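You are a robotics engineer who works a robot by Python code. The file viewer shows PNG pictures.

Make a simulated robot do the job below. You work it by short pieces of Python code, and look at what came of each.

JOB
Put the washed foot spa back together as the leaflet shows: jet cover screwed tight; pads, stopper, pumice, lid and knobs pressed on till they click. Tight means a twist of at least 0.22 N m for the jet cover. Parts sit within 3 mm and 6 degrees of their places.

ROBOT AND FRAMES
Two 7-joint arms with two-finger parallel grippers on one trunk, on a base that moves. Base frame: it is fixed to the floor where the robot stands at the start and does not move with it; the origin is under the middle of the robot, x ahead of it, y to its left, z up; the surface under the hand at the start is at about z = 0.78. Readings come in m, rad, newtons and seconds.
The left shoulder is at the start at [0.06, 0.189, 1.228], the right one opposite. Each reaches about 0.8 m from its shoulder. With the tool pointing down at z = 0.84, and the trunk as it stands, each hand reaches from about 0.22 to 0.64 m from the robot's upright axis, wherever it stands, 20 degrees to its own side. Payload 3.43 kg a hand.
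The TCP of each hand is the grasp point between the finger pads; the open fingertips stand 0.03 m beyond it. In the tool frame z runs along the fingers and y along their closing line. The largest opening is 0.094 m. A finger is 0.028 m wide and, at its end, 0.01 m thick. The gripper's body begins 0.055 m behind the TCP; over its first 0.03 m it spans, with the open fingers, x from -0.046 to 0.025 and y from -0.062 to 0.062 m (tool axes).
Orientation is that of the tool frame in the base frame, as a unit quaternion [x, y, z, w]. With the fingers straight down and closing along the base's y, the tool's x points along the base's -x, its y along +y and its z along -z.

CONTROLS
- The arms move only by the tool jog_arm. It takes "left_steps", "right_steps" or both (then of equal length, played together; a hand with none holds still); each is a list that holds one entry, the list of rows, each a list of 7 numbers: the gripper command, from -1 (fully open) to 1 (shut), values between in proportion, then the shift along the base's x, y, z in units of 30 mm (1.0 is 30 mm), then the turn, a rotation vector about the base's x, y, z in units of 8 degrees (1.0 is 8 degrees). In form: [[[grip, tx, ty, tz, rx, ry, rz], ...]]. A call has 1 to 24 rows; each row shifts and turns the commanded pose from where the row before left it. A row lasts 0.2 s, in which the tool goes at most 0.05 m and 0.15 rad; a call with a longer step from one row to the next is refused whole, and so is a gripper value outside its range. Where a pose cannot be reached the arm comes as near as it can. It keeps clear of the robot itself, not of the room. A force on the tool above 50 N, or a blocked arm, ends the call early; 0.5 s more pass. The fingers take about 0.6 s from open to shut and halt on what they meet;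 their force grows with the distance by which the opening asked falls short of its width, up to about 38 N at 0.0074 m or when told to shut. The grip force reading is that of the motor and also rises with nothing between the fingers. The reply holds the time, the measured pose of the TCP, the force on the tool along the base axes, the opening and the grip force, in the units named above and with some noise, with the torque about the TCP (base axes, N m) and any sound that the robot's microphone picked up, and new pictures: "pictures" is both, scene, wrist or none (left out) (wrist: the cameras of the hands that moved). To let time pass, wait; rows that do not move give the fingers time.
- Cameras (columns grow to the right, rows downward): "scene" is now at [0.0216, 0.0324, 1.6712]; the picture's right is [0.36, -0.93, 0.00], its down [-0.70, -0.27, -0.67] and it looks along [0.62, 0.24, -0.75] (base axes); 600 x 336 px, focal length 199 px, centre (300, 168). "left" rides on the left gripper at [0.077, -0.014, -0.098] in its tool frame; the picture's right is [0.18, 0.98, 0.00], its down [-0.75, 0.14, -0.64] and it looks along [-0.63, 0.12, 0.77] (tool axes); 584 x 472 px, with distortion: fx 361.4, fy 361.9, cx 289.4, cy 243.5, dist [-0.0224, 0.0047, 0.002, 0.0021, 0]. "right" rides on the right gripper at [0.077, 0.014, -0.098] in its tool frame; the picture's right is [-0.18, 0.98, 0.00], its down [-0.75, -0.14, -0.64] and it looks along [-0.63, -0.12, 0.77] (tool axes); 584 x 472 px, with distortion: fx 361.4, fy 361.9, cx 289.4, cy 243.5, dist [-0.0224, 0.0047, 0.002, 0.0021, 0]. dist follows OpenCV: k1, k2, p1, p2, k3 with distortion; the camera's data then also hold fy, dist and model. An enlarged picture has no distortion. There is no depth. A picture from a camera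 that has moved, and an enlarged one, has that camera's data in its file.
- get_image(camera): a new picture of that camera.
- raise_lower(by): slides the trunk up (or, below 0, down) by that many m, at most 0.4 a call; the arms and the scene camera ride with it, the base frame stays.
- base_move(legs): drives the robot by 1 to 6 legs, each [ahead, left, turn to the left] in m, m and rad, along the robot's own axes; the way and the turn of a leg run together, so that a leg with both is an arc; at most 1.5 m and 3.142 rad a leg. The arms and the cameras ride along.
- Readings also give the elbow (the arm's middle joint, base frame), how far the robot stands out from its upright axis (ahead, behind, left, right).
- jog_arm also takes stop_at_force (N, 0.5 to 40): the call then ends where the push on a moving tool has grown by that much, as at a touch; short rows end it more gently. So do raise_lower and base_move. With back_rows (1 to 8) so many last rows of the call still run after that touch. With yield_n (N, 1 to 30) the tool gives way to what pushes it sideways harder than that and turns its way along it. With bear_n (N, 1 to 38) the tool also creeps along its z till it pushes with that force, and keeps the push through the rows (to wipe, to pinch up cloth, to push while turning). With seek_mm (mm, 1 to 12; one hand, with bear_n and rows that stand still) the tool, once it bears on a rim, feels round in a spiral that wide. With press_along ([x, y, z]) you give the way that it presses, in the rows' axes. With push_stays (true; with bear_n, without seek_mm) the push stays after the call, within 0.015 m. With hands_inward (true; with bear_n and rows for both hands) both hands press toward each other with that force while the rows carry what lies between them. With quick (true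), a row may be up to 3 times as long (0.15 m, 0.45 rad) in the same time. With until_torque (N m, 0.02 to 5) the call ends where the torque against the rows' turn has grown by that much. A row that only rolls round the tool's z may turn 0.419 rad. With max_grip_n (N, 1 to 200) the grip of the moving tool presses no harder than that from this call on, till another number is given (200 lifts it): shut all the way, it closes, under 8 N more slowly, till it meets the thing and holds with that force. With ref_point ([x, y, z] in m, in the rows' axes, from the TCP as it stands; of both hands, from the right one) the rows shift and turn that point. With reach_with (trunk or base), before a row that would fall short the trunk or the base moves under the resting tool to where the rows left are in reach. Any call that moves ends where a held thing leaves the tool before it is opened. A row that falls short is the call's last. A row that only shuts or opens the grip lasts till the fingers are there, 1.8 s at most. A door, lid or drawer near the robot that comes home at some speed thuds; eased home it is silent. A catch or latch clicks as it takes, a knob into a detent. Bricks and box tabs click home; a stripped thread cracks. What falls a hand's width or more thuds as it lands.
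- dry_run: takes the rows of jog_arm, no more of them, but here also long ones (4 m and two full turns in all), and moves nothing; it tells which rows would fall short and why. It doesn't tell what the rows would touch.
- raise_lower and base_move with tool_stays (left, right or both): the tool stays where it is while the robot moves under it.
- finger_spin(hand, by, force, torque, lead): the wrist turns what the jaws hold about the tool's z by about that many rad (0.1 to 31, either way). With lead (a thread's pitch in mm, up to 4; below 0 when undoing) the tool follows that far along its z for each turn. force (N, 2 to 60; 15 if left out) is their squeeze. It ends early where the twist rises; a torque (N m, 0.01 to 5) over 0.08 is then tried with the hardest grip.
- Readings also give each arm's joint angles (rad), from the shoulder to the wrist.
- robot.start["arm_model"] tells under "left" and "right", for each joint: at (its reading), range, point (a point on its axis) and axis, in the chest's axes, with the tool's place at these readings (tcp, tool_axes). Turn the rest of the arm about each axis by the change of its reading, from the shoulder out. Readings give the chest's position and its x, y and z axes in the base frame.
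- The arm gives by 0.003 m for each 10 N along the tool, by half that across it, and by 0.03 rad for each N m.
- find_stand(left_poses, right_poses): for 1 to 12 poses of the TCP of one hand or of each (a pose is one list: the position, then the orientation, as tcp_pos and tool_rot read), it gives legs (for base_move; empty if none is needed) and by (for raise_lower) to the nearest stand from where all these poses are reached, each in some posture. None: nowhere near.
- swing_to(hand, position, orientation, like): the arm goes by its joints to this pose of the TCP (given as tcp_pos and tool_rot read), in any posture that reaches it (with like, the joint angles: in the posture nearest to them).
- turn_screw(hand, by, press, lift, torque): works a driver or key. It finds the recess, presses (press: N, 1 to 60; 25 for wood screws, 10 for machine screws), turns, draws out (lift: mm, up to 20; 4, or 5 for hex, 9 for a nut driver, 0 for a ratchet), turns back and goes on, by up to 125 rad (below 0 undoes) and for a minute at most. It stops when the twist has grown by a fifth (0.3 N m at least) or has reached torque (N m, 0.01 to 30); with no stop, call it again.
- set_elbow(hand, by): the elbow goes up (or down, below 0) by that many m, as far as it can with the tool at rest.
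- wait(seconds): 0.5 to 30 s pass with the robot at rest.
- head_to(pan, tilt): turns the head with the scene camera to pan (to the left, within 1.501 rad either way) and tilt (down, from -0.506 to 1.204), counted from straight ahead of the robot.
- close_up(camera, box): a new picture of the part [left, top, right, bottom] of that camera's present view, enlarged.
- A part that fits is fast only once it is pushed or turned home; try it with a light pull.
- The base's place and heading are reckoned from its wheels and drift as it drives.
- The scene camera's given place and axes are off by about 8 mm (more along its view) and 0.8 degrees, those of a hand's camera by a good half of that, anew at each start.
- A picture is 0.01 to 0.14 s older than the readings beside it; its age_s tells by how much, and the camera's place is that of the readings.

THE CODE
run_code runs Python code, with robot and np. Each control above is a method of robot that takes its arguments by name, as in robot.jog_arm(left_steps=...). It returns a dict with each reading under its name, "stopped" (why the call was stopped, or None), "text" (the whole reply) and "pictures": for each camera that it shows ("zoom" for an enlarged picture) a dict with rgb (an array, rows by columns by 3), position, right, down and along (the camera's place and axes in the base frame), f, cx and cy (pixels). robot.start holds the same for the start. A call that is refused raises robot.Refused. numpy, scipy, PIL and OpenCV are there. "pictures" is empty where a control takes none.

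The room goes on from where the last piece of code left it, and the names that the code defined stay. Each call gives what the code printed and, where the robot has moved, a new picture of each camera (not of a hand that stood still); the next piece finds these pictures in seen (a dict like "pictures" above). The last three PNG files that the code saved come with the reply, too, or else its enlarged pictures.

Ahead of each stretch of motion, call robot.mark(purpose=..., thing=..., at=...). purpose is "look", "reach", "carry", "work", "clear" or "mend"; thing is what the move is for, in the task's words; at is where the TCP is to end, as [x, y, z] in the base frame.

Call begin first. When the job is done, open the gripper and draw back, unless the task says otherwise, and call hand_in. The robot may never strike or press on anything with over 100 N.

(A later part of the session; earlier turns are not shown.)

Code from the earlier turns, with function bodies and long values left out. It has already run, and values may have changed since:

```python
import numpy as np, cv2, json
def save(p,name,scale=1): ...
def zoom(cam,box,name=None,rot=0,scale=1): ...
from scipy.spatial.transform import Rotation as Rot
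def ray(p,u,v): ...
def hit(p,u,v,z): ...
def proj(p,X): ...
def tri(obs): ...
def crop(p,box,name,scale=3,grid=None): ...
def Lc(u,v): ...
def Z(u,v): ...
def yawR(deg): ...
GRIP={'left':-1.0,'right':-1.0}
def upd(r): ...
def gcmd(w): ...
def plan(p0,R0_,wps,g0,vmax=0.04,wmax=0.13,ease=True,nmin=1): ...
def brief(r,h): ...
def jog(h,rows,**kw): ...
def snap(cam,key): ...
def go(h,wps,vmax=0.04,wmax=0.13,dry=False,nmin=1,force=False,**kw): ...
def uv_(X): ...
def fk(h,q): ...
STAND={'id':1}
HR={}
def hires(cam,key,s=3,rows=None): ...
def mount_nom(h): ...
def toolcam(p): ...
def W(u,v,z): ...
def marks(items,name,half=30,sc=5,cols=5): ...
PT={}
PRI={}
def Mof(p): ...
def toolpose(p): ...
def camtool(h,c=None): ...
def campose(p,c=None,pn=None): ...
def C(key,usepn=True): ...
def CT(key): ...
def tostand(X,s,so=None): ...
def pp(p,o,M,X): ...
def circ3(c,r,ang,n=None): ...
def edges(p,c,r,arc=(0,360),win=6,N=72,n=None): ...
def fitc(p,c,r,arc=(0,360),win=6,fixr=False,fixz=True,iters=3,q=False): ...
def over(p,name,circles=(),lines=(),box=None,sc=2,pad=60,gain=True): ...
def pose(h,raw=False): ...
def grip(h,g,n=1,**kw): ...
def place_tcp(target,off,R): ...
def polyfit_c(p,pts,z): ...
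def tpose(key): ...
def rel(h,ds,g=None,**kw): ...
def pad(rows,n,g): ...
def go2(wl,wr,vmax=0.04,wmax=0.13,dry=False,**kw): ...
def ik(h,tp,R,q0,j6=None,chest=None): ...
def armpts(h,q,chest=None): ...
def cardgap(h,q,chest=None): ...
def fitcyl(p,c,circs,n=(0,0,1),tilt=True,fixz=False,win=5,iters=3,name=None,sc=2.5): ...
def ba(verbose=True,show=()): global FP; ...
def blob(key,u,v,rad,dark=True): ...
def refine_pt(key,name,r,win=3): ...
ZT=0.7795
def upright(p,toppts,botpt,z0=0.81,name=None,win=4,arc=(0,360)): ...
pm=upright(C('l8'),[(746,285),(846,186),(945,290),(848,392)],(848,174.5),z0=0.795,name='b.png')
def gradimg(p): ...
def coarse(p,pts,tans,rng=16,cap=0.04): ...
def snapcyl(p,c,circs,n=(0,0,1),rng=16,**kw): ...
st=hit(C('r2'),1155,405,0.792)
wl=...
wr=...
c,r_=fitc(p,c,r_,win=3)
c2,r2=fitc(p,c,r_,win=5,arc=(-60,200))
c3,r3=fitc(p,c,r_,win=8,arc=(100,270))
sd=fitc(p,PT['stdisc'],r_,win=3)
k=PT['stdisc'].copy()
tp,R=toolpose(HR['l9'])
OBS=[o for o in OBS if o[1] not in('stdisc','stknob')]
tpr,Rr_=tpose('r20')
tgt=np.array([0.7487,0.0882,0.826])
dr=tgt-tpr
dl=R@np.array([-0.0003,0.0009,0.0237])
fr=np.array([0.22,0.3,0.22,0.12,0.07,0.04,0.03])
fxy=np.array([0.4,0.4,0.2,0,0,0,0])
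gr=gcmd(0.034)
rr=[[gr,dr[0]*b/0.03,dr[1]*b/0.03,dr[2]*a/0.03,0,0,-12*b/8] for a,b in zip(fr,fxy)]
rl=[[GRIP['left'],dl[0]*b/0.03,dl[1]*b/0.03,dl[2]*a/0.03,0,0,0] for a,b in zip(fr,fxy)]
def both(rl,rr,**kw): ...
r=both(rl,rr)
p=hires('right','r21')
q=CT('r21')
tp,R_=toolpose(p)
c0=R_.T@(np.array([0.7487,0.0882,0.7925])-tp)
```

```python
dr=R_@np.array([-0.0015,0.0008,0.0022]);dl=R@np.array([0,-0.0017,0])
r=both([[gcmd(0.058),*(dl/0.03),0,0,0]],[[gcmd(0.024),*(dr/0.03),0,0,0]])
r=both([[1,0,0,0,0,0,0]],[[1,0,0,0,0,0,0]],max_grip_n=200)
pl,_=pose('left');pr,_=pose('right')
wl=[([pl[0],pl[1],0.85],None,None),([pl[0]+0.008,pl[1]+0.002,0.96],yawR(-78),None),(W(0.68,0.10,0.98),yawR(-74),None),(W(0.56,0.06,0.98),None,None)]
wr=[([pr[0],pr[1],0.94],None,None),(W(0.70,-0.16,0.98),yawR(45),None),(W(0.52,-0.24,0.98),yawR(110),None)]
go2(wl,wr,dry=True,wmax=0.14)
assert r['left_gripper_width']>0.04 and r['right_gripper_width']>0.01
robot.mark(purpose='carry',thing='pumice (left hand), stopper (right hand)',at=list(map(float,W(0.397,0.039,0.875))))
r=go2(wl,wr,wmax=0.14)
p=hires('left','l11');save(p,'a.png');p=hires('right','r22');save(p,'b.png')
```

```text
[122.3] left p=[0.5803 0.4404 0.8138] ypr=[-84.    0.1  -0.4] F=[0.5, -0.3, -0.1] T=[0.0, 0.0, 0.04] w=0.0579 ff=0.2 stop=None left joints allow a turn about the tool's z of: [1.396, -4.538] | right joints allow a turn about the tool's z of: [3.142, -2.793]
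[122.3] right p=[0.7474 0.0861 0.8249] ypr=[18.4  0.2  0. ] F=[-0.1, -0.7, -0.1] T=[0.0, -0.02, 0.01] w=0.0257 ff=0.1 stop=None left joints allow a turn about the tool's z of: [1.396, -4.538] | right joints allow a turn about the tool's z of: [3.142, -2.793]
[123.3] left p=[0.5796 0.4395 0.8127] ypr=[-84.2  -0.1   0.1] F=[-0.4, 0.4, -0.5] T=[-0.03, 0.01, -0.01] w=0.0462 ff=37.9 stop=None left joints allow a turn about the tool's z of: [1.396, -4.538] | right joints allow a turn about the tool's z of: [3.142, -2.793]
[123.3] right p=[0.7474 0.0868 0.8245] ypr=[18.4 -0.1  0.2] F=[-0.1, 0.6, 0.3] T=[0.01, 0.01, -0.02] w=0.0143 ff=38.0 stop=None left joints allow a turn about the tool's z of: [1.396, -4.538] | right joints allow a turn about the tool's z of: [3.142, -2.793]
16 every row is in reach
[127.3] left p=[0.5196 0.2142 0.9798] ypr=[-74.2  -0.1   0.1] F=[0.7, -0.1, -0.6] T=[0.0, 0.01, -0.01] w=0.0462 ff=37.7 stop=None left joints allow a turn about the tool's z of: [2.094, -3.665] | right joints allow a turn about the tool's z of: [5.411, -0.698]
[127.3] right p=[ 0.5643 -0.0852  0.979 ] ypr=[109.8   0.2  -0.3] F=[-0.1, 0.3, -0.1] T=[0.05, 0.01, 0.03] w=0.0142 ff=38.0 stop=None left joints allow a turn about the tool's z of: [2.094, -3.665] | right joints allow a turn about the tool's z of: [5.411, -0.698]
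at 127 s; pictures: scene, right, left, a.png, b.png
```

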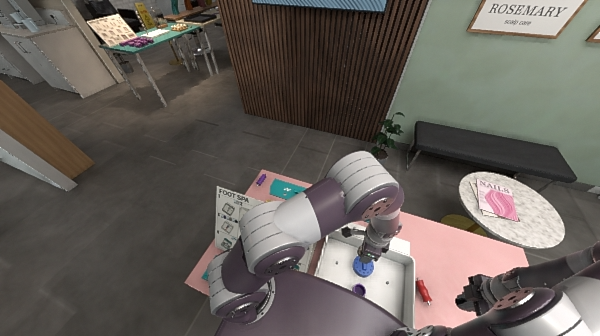

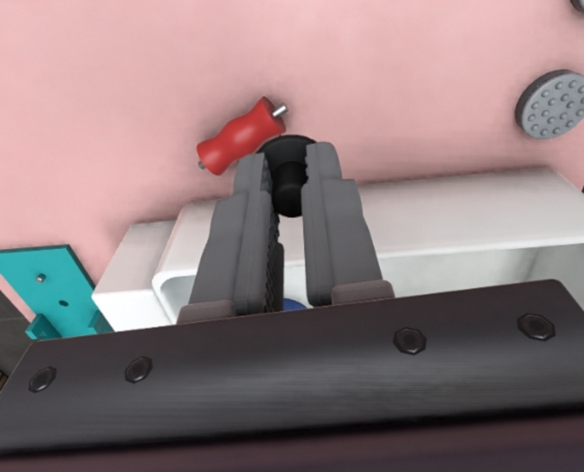

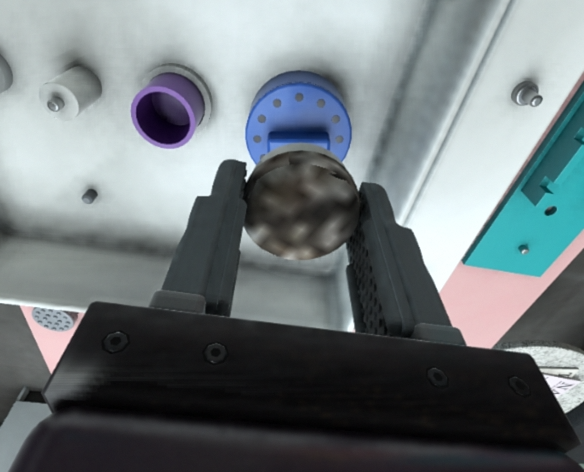

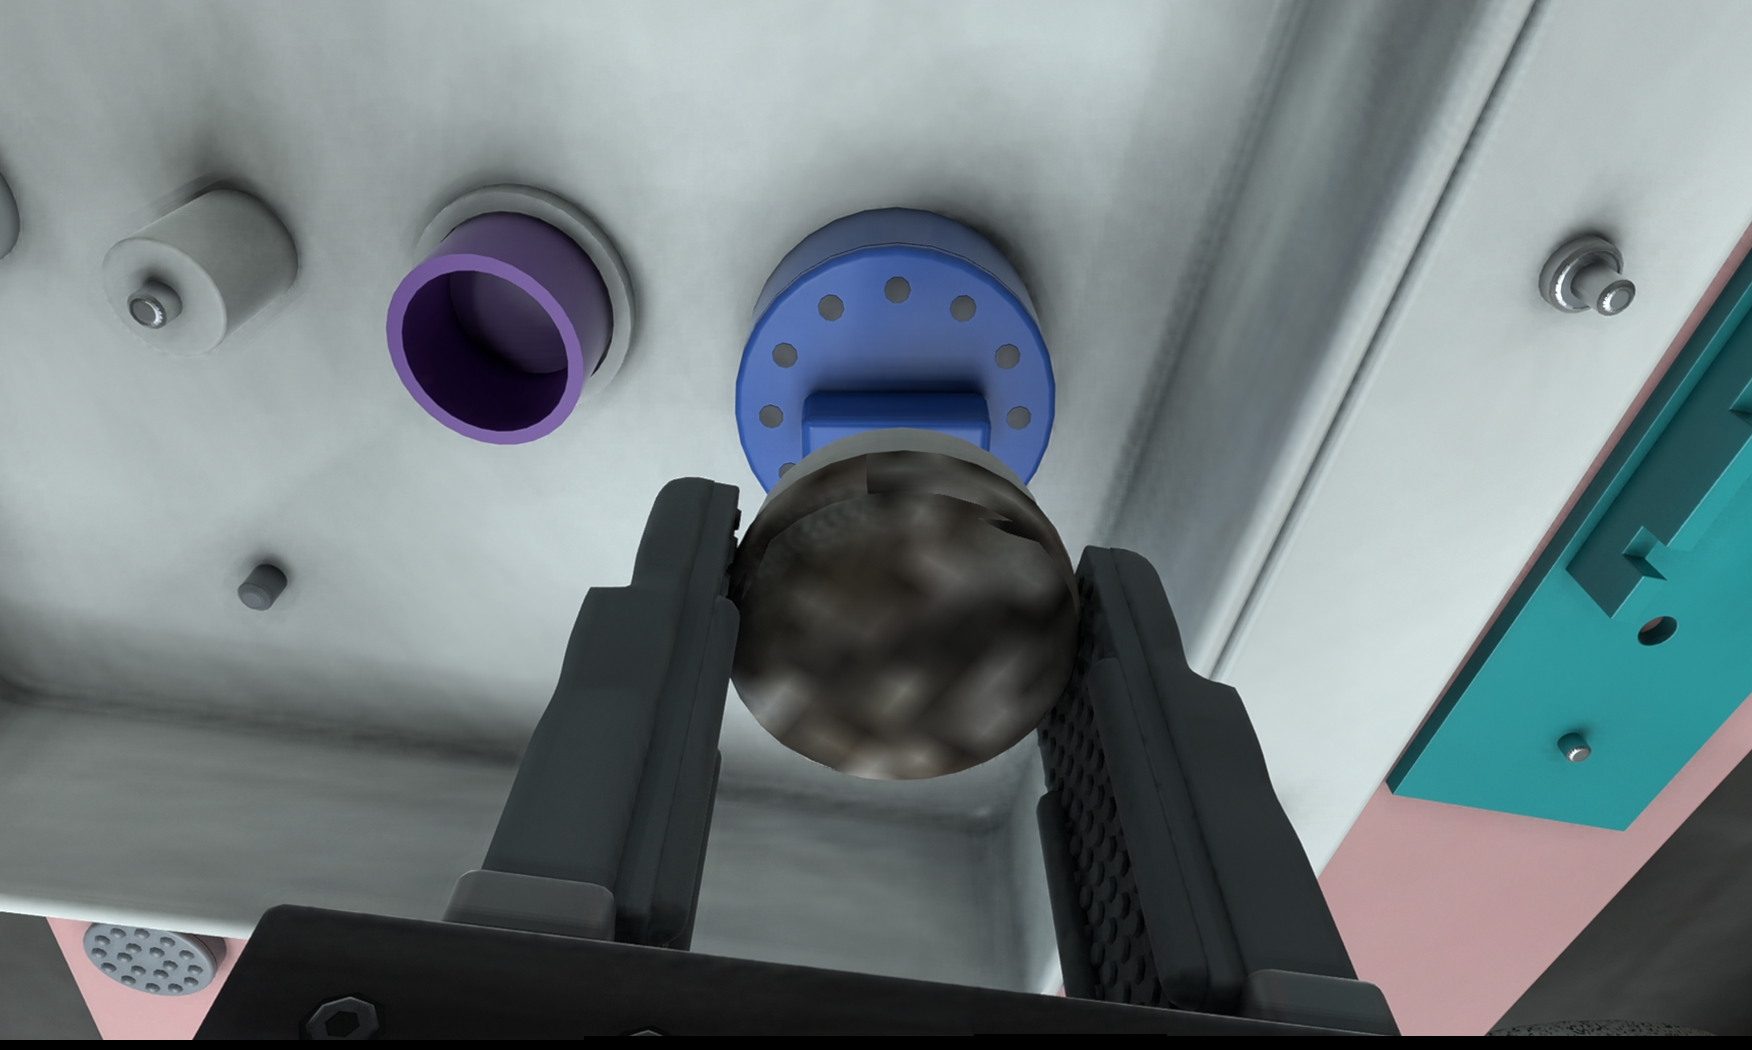

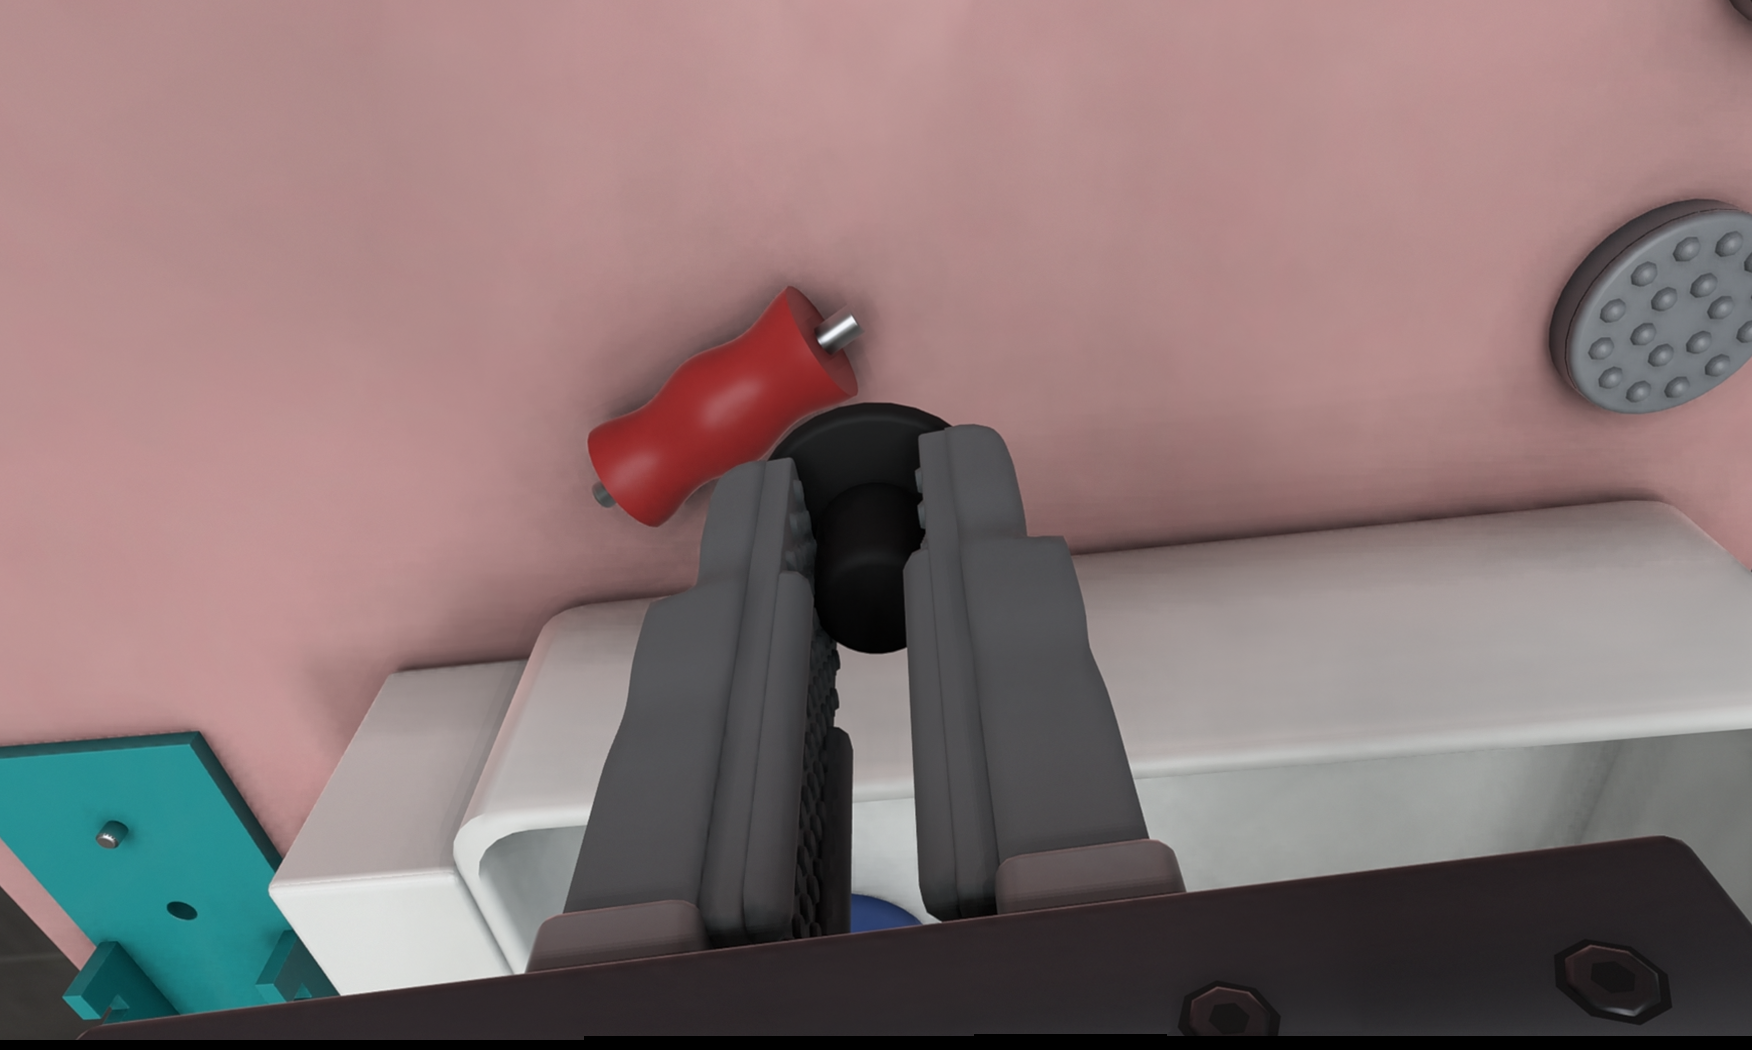

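```python
r=upd(robot.base_move(legs=[[-0.14,0,0]]));STAND['id']=2
print(r['robot x, y, heading']);brief(r,'left');brief(r,'right')
p=hires('left','l12');save(p,'a.png')
marks([('l11','post',146,313),('l11','shR',1619,296),('l11','pegNR',254,597),('l11','p1pin',1579,755),('l11','p1h1',1657,631),('l11','p1c1',1394,795),('r22','p1pin',106,841),('r22','p1h1',182,911)],'b.png',cols=4)
```

```text
[0.0551, 0.173, 0.288]
[129.3] left p=[0.3861 0.1757 0.9795] ypr=[-74.2  -0.1   0.1] F=[0.0, 1.1, -0.5] T=[0.02, -0.01, 0.03] w=0.0462 ff=38.0 stop=None 
[129.3] right p=[ 0.4309 -0.1254  0.9794] ypr=[109.8   0.   -0.2] F=[0.4, 0.7, 0.6] T=[-0.03, 0.02, -0.01] w=0.0142 ff=37.4 stop=None
at 129 s; pictures: scene, right, left, a.png, b.png
```

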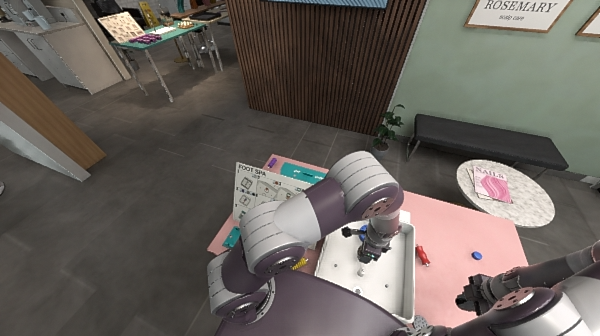

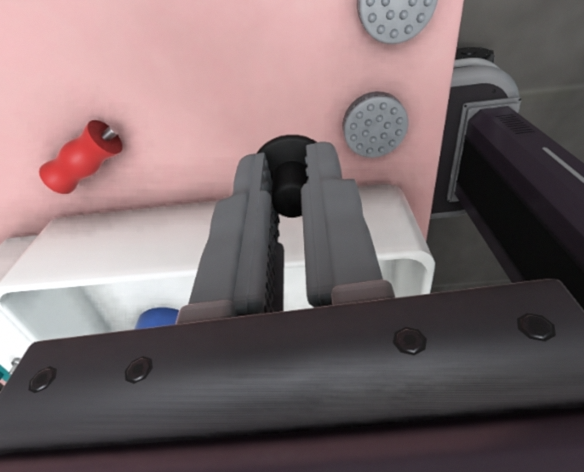

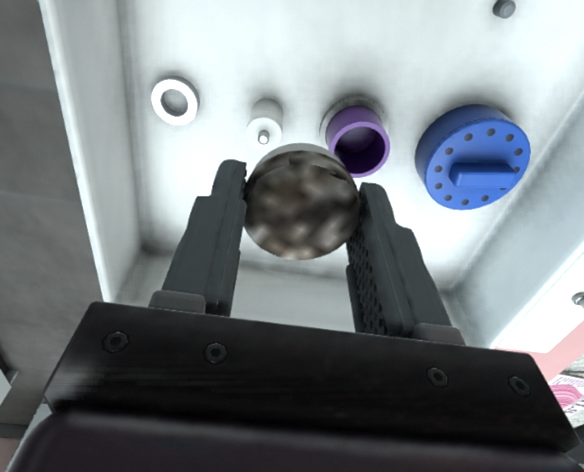

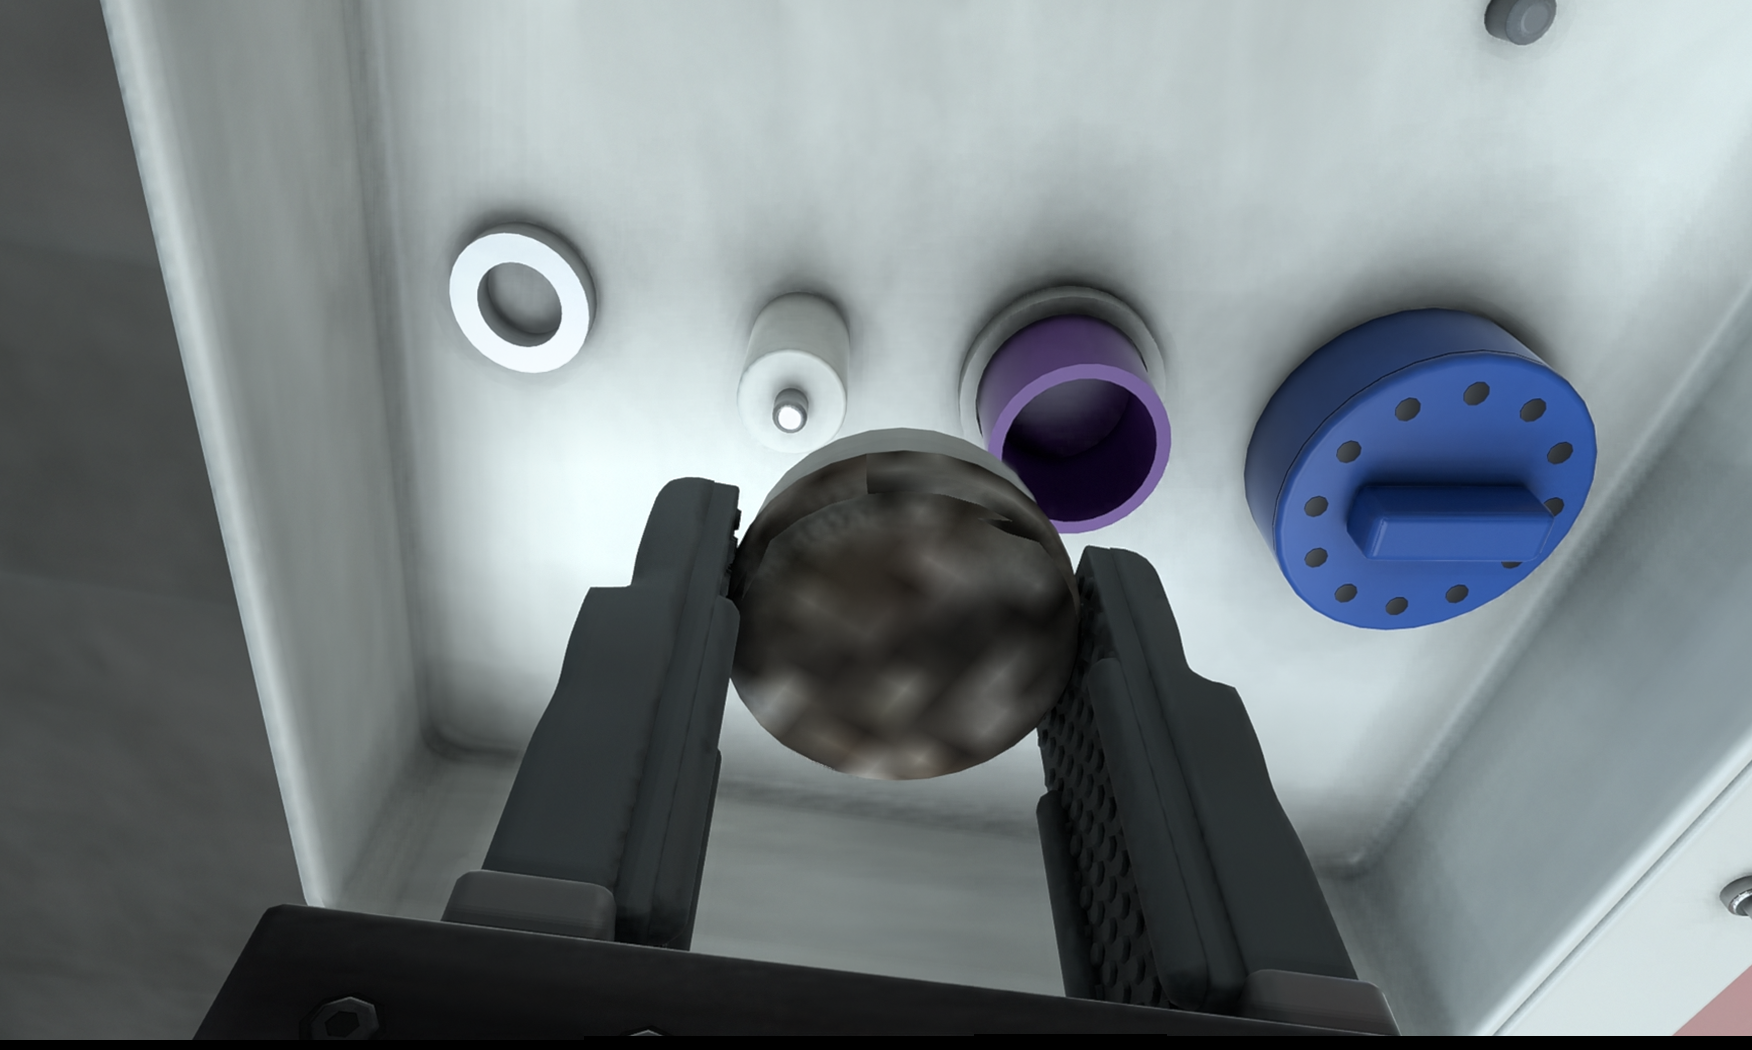

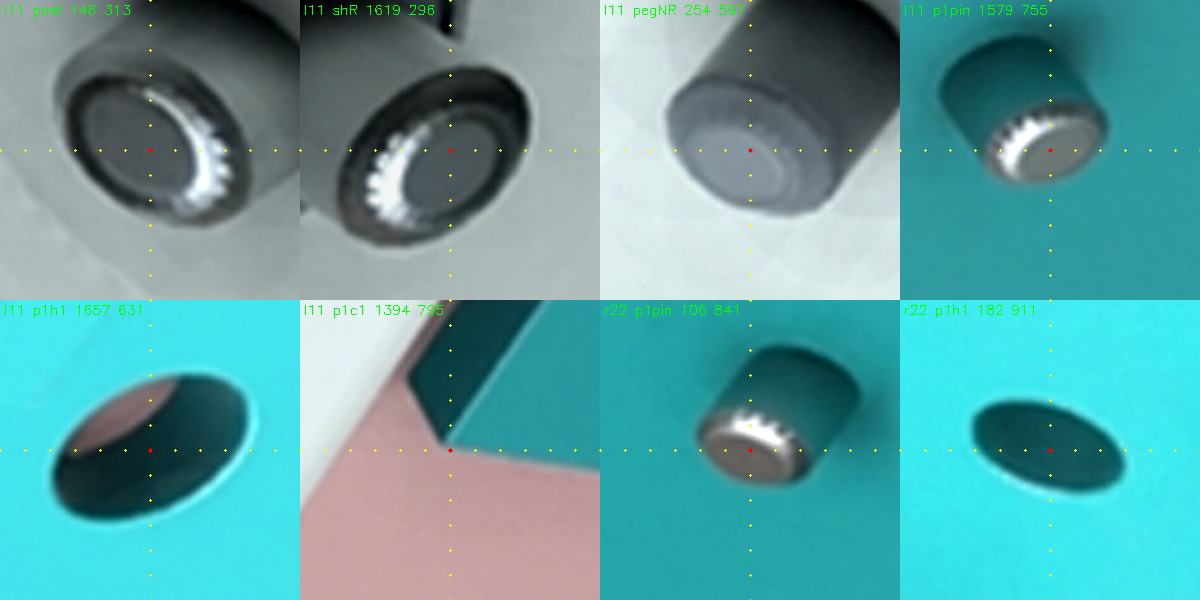

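```python
OBS+=[('l11','post',144,312.4),('l11','shR',1618.6,297.2),('l11','pegNR',251.2,599.6),('l11','p1pin',1580,756.2),('l11','p1h1',1657.1,630.5),('l11','p1c1',1392.6,793.8),('r22','p1pin',105.8,843),('r22','p1h1',181.8,910.2)]
K={'l11':{0:(897.5,290),1:(963,308),2:(1007,356.5),3:(1019,417.5),11:(831,307.5),10:(784.5,355),9:(770.5,416)},
'l12':{9:(1315.5,506),10:(1349,451.5),11:(1407.5,409),0:(1476.5,393),1:(1533,410),2:(1560.5,453),8:(1316,557.5),7:(1346,593),6:(1396.5,605.5),5:(1457,593.5)}}
for k in K:
    for i,uv in K[k].items(): OBS.append((k,'k%d'%i,*blob(k,*uv,19)))
OBS+=[('r17','k10',1278,34),('r17','k9',1348.5,158),('r17','k8',1468,205),('r17','k7',1616,173)]
OBS+=[('l12','post',*blob('l12',790,418,20)),('l12','pegFL',1530,17)]
p=C('l12');c,r_=polyfit_c(p,[(450,295),(512,233),(590,315),(535,372)],0.8065);c,r_=fitc(p,c,r_,win=4);ci,ri=fitc(p,c,0.0095,win=6);OBS.append(('l12','drain',*proj(p,c)[0]))
c,r_=polyfit_c(p,[(1085,364),(1171,440),(1075,533),(990,445)],0.8385);c,r_=fitc(p,c,r_,win=4);OBS.append(('l12','btop',*proj(p,c)[0]))
p=C('l11');c,r_=polyfit_c(p,[(387,328),(465,254),(584,370),(505,444)],0.8385);c,r_=fitc(p,c,r_,win=4);OBS.append(('l11','btop',*proj(p,c)[0]))
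ba(show=('post','btop','k0','k9','shR','pegNR'))
marks([(o[0],o[1],round(o[2],1),round(o[3],1)) for o in OBS[-5:-3]],'a.png',cols=2)
q=CT('l12');pc,pn=snapcyl(q,[0,0,0.016],[(0.0243,0.0,(60,300)),(0.0243,0.0105,(-55,55)),(0.0235,0.019,(-45,45))],tilt=False,name='c.png')
```

```text
circle [0.3079 0.127  0.8065] r 0.0171 n 72 inl 1.00 px [519.3 305.2]
circle [0.3079 0.127  0.8065] r 0.0104 n 72 inl 1.00 px [519.3 305.2]
circle [0.4422 0.1671 0.8385] r 0.0219 n 68 inl 0.97 px [1078.1  453. ]
circle [0.4398 0.1671 0.8385] r 0.0220 n 72 inl 1.00 px [485.6 354.3]
left [ 7.07 -4.39 -4.53  7.81  0.03  3.3 ] +- [0.32 0.21 0.77 1.15 1.63 0.94]
right [-3.67 -1.49  1.99 -0.06 -9.27  0.66] +- [0.3  0.19 0.76 1.11 1.39 0.98]
rms 0.47 stands {2: array([-0.0005, -0.0004, -0.0002])}
 big ('r1', 'shR', 765.5, 654) [0.3 2.5]
shR [-1.8771  0.2876  4.2735] [172.2   6.8 230.4]
pegNR [0.392  0.0489 0.8122] [0.6 0.9 1.2]
post [0.3751 0.1495 0.8501] [0.5 0.7 1.4]
k0 [0.5196 0.221  0.8339] [0.4 0.3 1.2]
k9 [0.5058 0.1812 0.8344] [0.3 0.4 1.2]
btop [0.4415 0.1686 0.8411] [0.3 0.5 1.3]
pn l11 [2.  0.5 0.5 0.2 0.7 0.2]
pn l12 [ 0.   0.  -0.3  0.2  0.2  0. ]
pn r22 [-0.  -0.3 -0.4 -0.6  0.3 -0.1]
coarse 7 -5 0.029
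cyl [0.0004 0.0008 0.0164] tilt deg [0. 0.] inl 0.95 80
c.png box [661, 367, 1143, 845] sc 2.30
at 129 s; pictures: a.png, c.png
```

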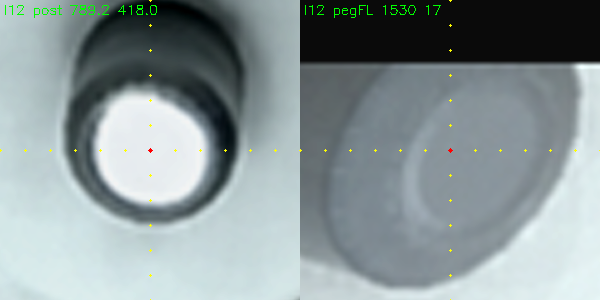

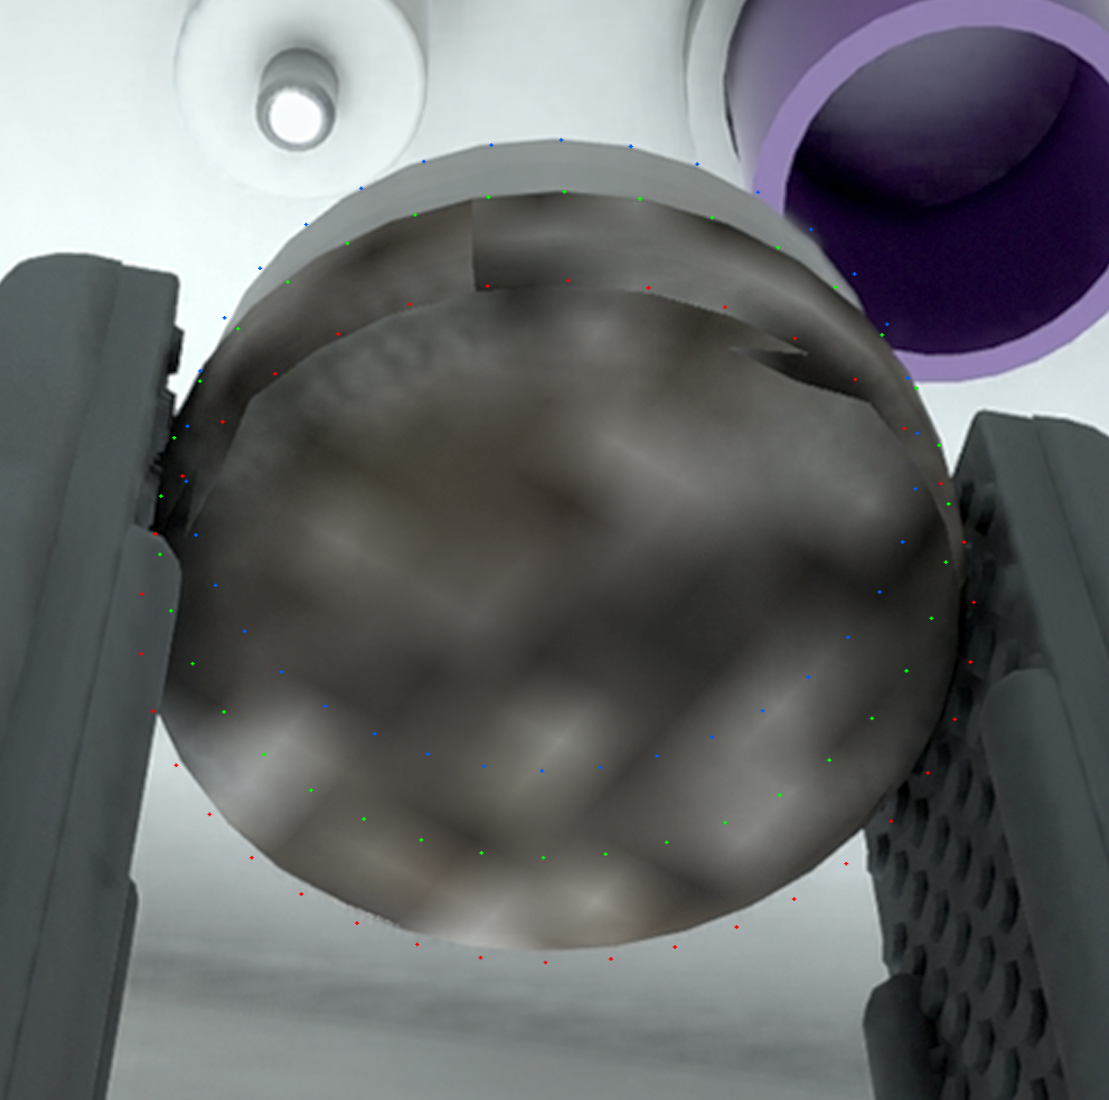

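```python
OBS=[('l11','shL',o[2],o[3]) if (o[0]=='l11' and o[1]=='shR') else (('l12','pegFL',1534,16) if (o[0]=='l12' and o[1]=='pegFL') else o) for o in OBS]
PT.pop('shR',None)
o=[('l8','seam',841.5,191),('l9','seam',869,411),('l10','seam',851,485),('l8','lidc2',1159,338),('l9','lidc2',1404,523),('l10','lidc2',1454,598),('l8','seamb',841,179),('l9','seamb',868,380),('l10','seamb',850,447),('l12','seam',868,492)]
marks(o,'a.png')
ba(show=('post','btop','k0','k9','pegNR'))
```

```text
left [ 6.51 -4.69 -4.01  5.8   1.03  2.26] +- [0.33 0.21 0.77 1.2  1.65 0.95]
right [-4.56 -1.51  2.13 -0.2  -4.5   0.83] +- [0.33 0.19 0.76 1.11 1.61 0.98]
rms 0.37 stands {2: array([ 0.0002, -0.0001,  0.0001])}
pegNR [0.3928 0.0495 0.8119] [0.6 0.8 1.2]
post [0.375  0.1481 0.8474] [0.5 0.7 1.4]
k0 [0.5195 0.2205 0.8331] [0.4 0.3 1.2]
k9 [0.506  0.1805 0.8332] [0.3 0.4 1.2]
btop [0.4416 0.1677 0.8392] [0.3 0.5 1.3]
pn l11 [ 1.5 -0.  -0.5  0.3 -0.4  0.8]
pn l12 [-0.   0.  -0.4  0.   0.2 -0. ]
pn r22 [-0.1  0.  -0.1 -0.1  0.1  0.2]
at 129 s; pictures: a.png
```

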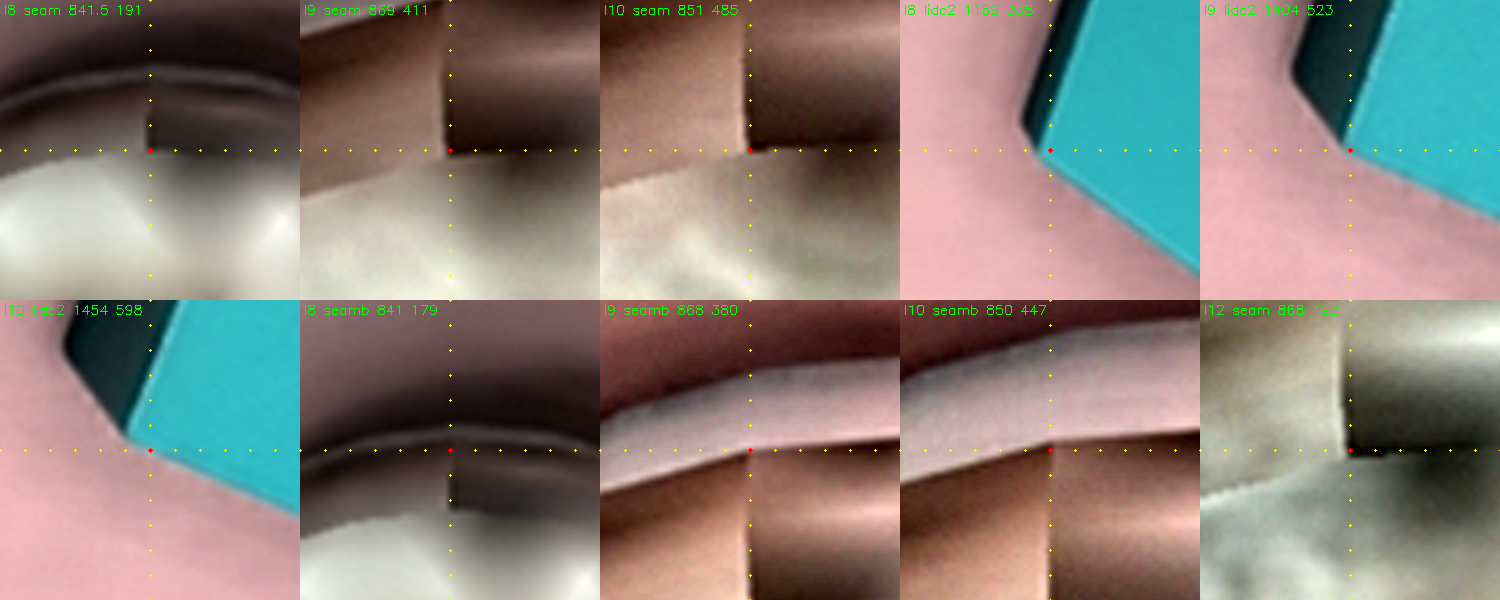

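```python
OBS+=[('l8','seam',841,191.3),('l9','seam',868.3,412.2),('l10','seam',850.2,485.6),('l8','lidc2',1156.4,338.4),('l9','lidc2',1402,522.4),('l10','lidc2',1449,595.6),('l9','seamb',867.8,380),('l10','seamb',850.3,445.6)]
ba(show=('seam','seamb','lidc2'))
zs=PT['seam'][2];zb=PT['seamb'][2]
for k in ['l8','l9','l10']:
    p=C(k);a=fitc(p,[pm[0][0],pm[0][1],zs],0.0233,win=4,arc=(0,360))
over(C('l10'),'a.png',[a,([*a[0][:2],zb],0.024),([*a[0][:2],ZT],0.023)],sc=2.5)
tp,R=tpose('l10');c10=R.T@(a[0]-tp);print(c10)
q=CT('l12');b=fitc(q,c10+[0,0.0017,-0.0005],a[1],win=6,fixz=False);over(q,'b.png',[b,(b[0]+[0,0,zs-zb],0.024),(b[0]+[0,0,zs-ZT],0.023)],sc=2.5)
```

```text
left [ 6.47 -4.71 -4.05  5.76  1.35  2.14] +- [0.33 0.21 0.77 1.2  1.64 0.93]
right [-4.58 -1.53  2.11 -0.27 -4.31  0.7 ] +- [0.33 0.19 0.76 1.11 1.61 0.97]
rms 0.36 stands {2: array([ 0.0004, -0.    ,  0.0001])}
seam [0.5701 0.4625 0.7998] [0.4 0.7 1.9]
lidc2 [0.658  0.4633 0.7851] [0.9 0.6 1.7]
seamb [0.5696 0.4636 0.7916] [0.5 1.4 3.5]
pn l11 [ 1.5 -0.  -0.5  0.3 -0.4  0.8]
pn l12 [-0.   0.  -0.4  0.   0.2 -0. ]
pn r22 [-0.1  0.  -0.1 -0.1  0.1  0.2]
circle [0.5814 0.4405 0.7998] r 0.0229 n 44 inl 0.66 px [844.4 304.7]
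circle [0.5816 0.4398 0.7998] r 0.0232 n 27 inl 0.93 px [899.3 572.5]
circle [0.5818 0.4397 0.7998] r 0.0234 n 27 inl 1.00 px [887.9 659.1]
a.png box [651, 369, 1125, 848] sc 2.30
[ 0.0004 -0.0013  0.0144]
circle [0.0002 0.0001 0.0141] r 0.0234 n 53 inl 0.92 px [898.3 663.2]
b.png box [661, 374, 1135, 852] sc 2.30
at 129 s; pictures: a.png, b.png
```

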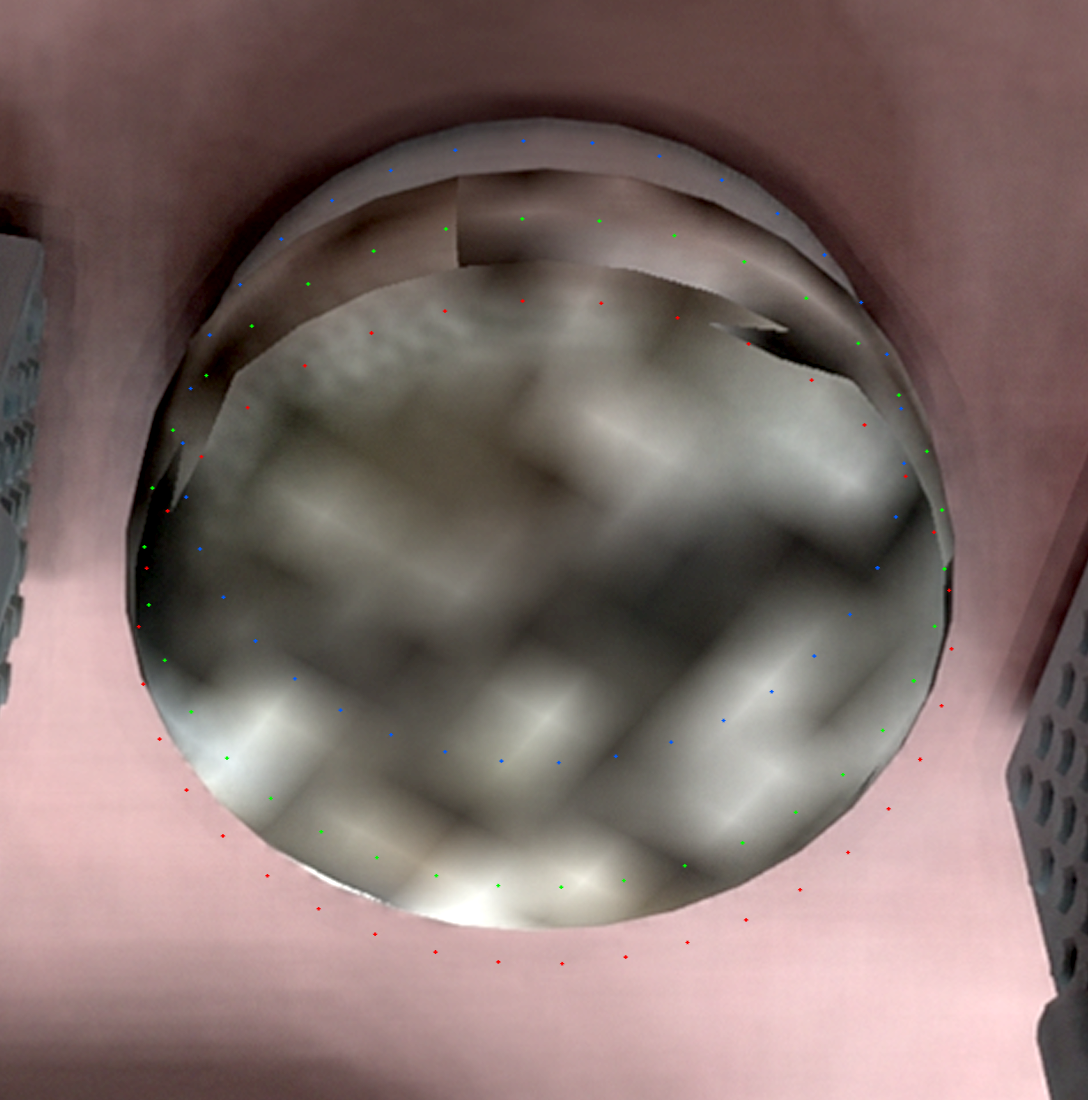

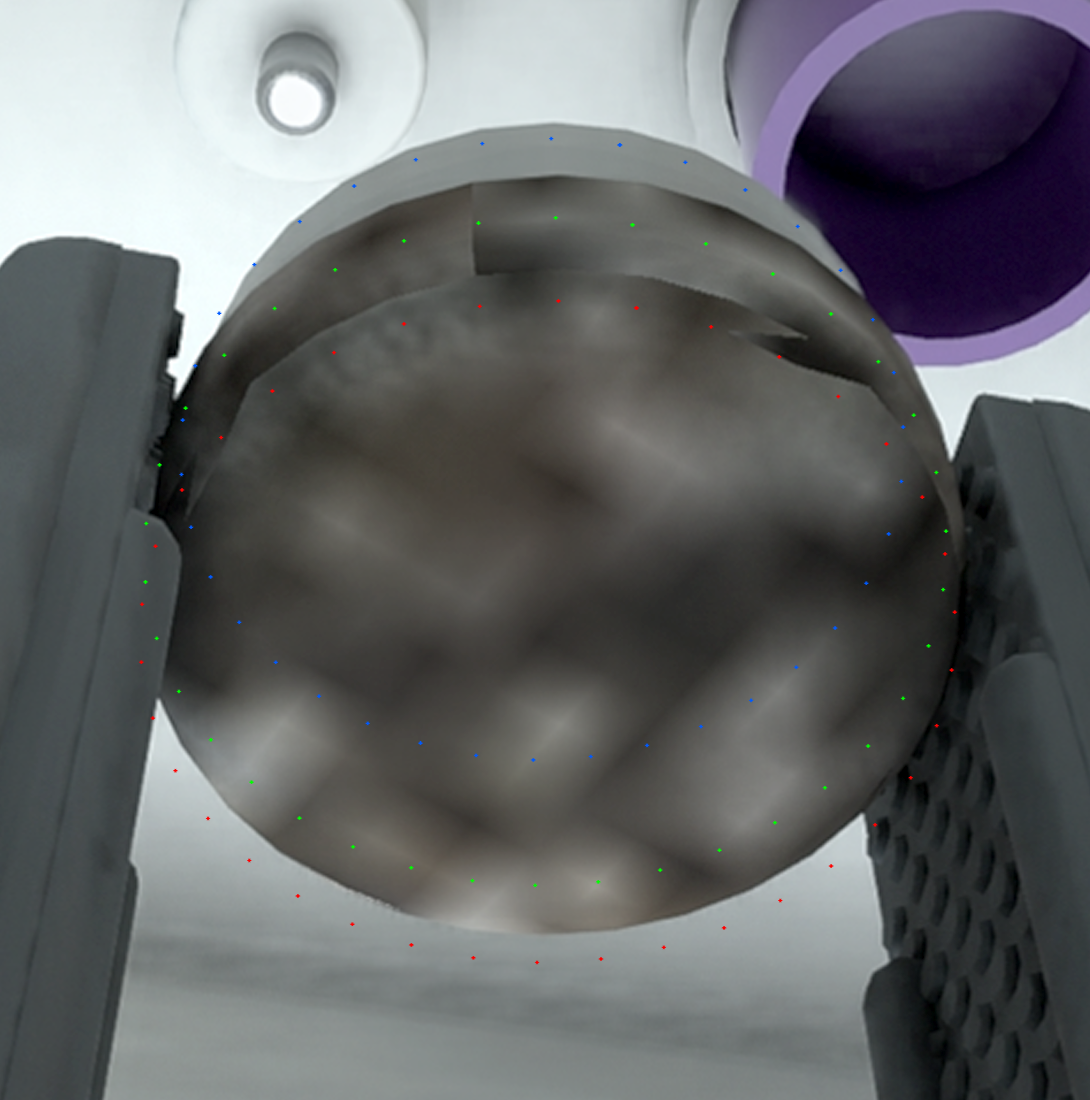

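```python
def ov(pts,org,sc): return [(org[0]+x/sc,org[1]+y/sc) for x,y in pts]
p=C('l10');c,r_=polyfit_c(p,ov([(550,262),(458,266),(135,580),(948,560),(545,928),(850,805),(230,820)],(651,369),2.3),zs);a=fitc(p,c,r_,win=3)
p=C('l9');c,r_=polyfit_c(p,[(900,410.5),(868.3,412.2),(741,545),(1055,540),(895,683.5)],zs);a9=fitc(p,c,r_,win=3)
p=C('l8');c,r_=polyfit_c(p,[(841,191.3),(747,295),(943,295),(848,392)],zs);a8=fitc(p,c,r_,win=3)
tp,R=tpose('l10');c10=R.T@(a[0]-tp);print(c10)
q=CT('l12');c,r_=polyfit_c(q,ov([(560,269),(474,274),(958,570),(545,934),(163,700),(860,818)],(661,374),2.3),c10[2]);print(c,r_)
b=fitc(q,c,a[1],win=3,fixz=False);over(q,'b.png',[b,(b[0]+[0,0,0.011],0.024),(b[0]+[0,0,zs-ZT],0.023)],sc=2.5)
```

```text
circle [0.5808 0.442  0.7998] r 0.0230 n 62 inl 0.94 px [885.5 643.1]
circle [0.5807 0.4419 0.7998] r 0.0231 n 66 inl 0.92 px [897.8 559.3]
circle [0.5807 0.442  0.7998] r 0.0230 n 69 inl 0.84 px [844.6 297.7]
[ 0.0029 -0.0021  0.0144]
[0.0021 0.0001 0.0144] 0.023179914971034995
circle [ 0.0025 -0.      0.0138] r 0.0230 n 65 inl 0.95 px [900.6 650.3]
b.png box [664, 358, 1137, 839] sc 2.29
at 129 s; pictures: b.png
```

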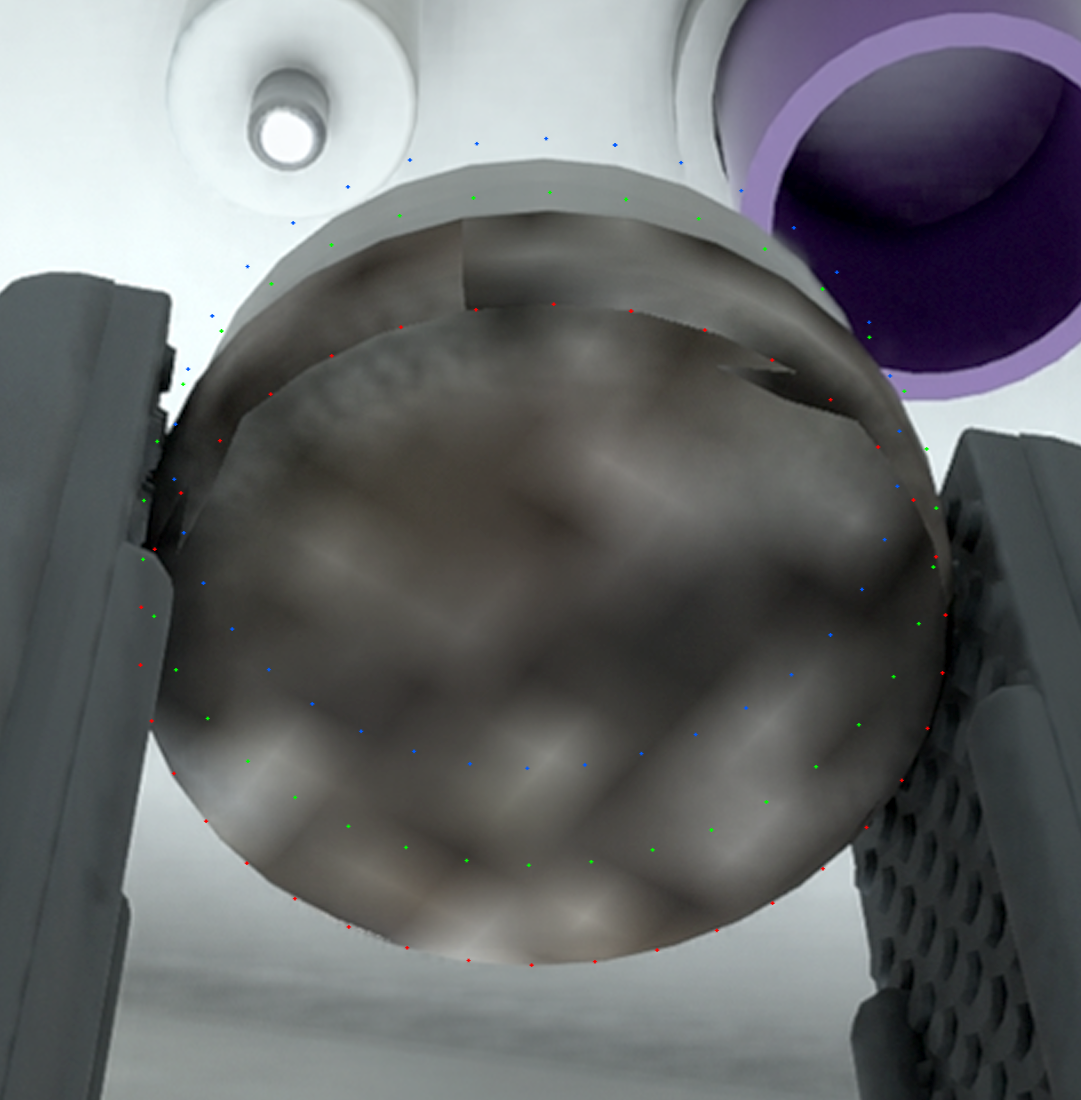

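```python
def PW(n,s=None):
    s=STAND['id'] if s is None else s
    return PT[n].copy() if s==1 else tostand(PT[n],s)
def tail(rows,g=None):
    """split the last row so that the hand eases in"""
    l=np.array(rows[-1],float);out=rows[:-1]
    for f in (0.5,0.3,0.2): out.append([float(l[0])]+list(map(float,l[1:]*f)))
    return out
def app(h,wps,vmax=0.04,wmax=0.13,dry=False,**kw):
    p,R=pose(h);rows=tail(plan(p,R,wps,GRIP[h],vmax,wmax))
    chk=rows if len(rows)<=24 else plan(p,R,wps,GRIP[h],vmax*len(rows)/21,wmax*len(rows)/21)[:24]
    t=robot.dry_run(**{h+'_steps':[chk]})['text']
    if dry: print(len(rows),t);return 'every row' in t
    if 'every row' not in t: raise RuntimeError('NOT RUN: '+t)
    return jog(h,rows,**kw)
FEAT={'drain':[(0.0171,0,(0,360)),(0.0104,0,(0,360))],'btop':[(0.022,0,(0,360)),(0.0187,0,(0,360))],'bring':[(0.0269,0,(0,360))]}
for n in ['pegFL','pegFR','pegNL','pegNR']: FEAT[n]=[(0.0029,0,(0,360)),(0.005,-0.002,(0,360))]
for i in range(12): FEAT['k%d'%i]=[(0.0027,0,(0,360))]
def locate(key,names,rng=24,name='m.png',run=True):
    global OBS
    p=C(key);items=[]
    for n in names:
        X=PW(n,HR[key]['stand']);P=[];T=[]
        for r,dz,arc in FEAT[n]:
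            ang=np.radians(np.arange(arc[0],arc[1],5.));a=circ3(X+[0,0,dz],r,ang);P.append(a);T.append((circ3(X+[0,0,dz],r,ang+1e-3)-a)/r/1e-3)
        u,v=proj(p,X)[0]
        if not(15<u<1737 and 15<v<1000): print(n,'out of view');continue
        s,du,dv=coarse(p,np.vstack(P),np.vstack(T),rng);X2=hit(p,u+du,v+dv,X[2]);r,dz,arc=FEAT[n][0]
        c,_=fitc(p,X2,r,win=2.6,fixr=r>0.01,q=True);uv=proj(p,c)[0]
        OBS=[o for o in OBS if not(o[0]==key and o[1]==n)]+[(key,n,float(uv[0]),float(uv[1]))];items.append((c,n));print(n,np.round(uv,1),'shift',np.round(uv-[u,v],1),'score %.3f'%s)
    if name: over(p,name,[(c+[0,0,dz],r) for c,n in items for r,dz,arc in FEAT[n]],box=[0,0,1752,1000],sc=1,gain=False)
    if run: ba()
PRI['drain']=([np.nan,np.nan,0.8063],0.0008);ba(verbose=False)
hb=np.array([0.0024,0,0.033]);tp,R=tpose('l12');Rl=Rot.from_matrix(R)
T=PW('post')-R@hb;print(T)
r=app('left',[(T+[0,0,0.05],None),(T+[0,0,0.006],None)],vmax=0.03)
p=hires('left','l13');locate('l13',['drain','btop','k9','k10','k11'])
tp,R=tpose('l13');print('offset',PW('post')-(tp+R@hb))
```

```text
[0.3759 0.1458 0.8802]
[130.9] left p=[0.3747 0.1466 0.8839] ypr=[-74.2  -0.1   0.1] F=[0.0, 0.4, 0.2] T=[0.03, -0.01, -0.01] w=0.0462 ff=38.2 stop=None left joints allow a turn about the tool's z of: [2.269, -3.665]
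drain [483.7 371.4] shift [-7.2  3.5] score 0.040
btop [1318.6  595.7] shift [-5.8  4.9] score 0.040
k9 [1644.7  661.5] shift [-5.6  4.7] score 0.040
k10 [1710.5  589. ] shift [-5.4  4.9] score 0.040
k11 out of view
m.png box [0, 0, 1752, 1000] sc 0.86
left [ 6.5  -4.66 -4.03  6.04  1.12  2.19] +- [0.32 0.21 0.76 1.18 1.61 0.93]
right [-4.58 -1.53  2.11 -0.3  -4.29  0.74] +- [0.33 0.19 0.75 1.11 1.6  0.97]
rms 0.36 stands {2: array([-0.    , -0.0006, -0.0002])}
pn l12 [-0.4 -0.4 -0.2 -0.2  0.4 -0.3]
pn l13 [ 0.4  0.4 -0.5  0.   0.   0.3]
pn r22 [-0.1  0.  -0.1 -0.1  0.1  0.2]
offset [-0.0006  0.0001 -0.0048]
at 131 s; pictures: scene, left, m.png
```

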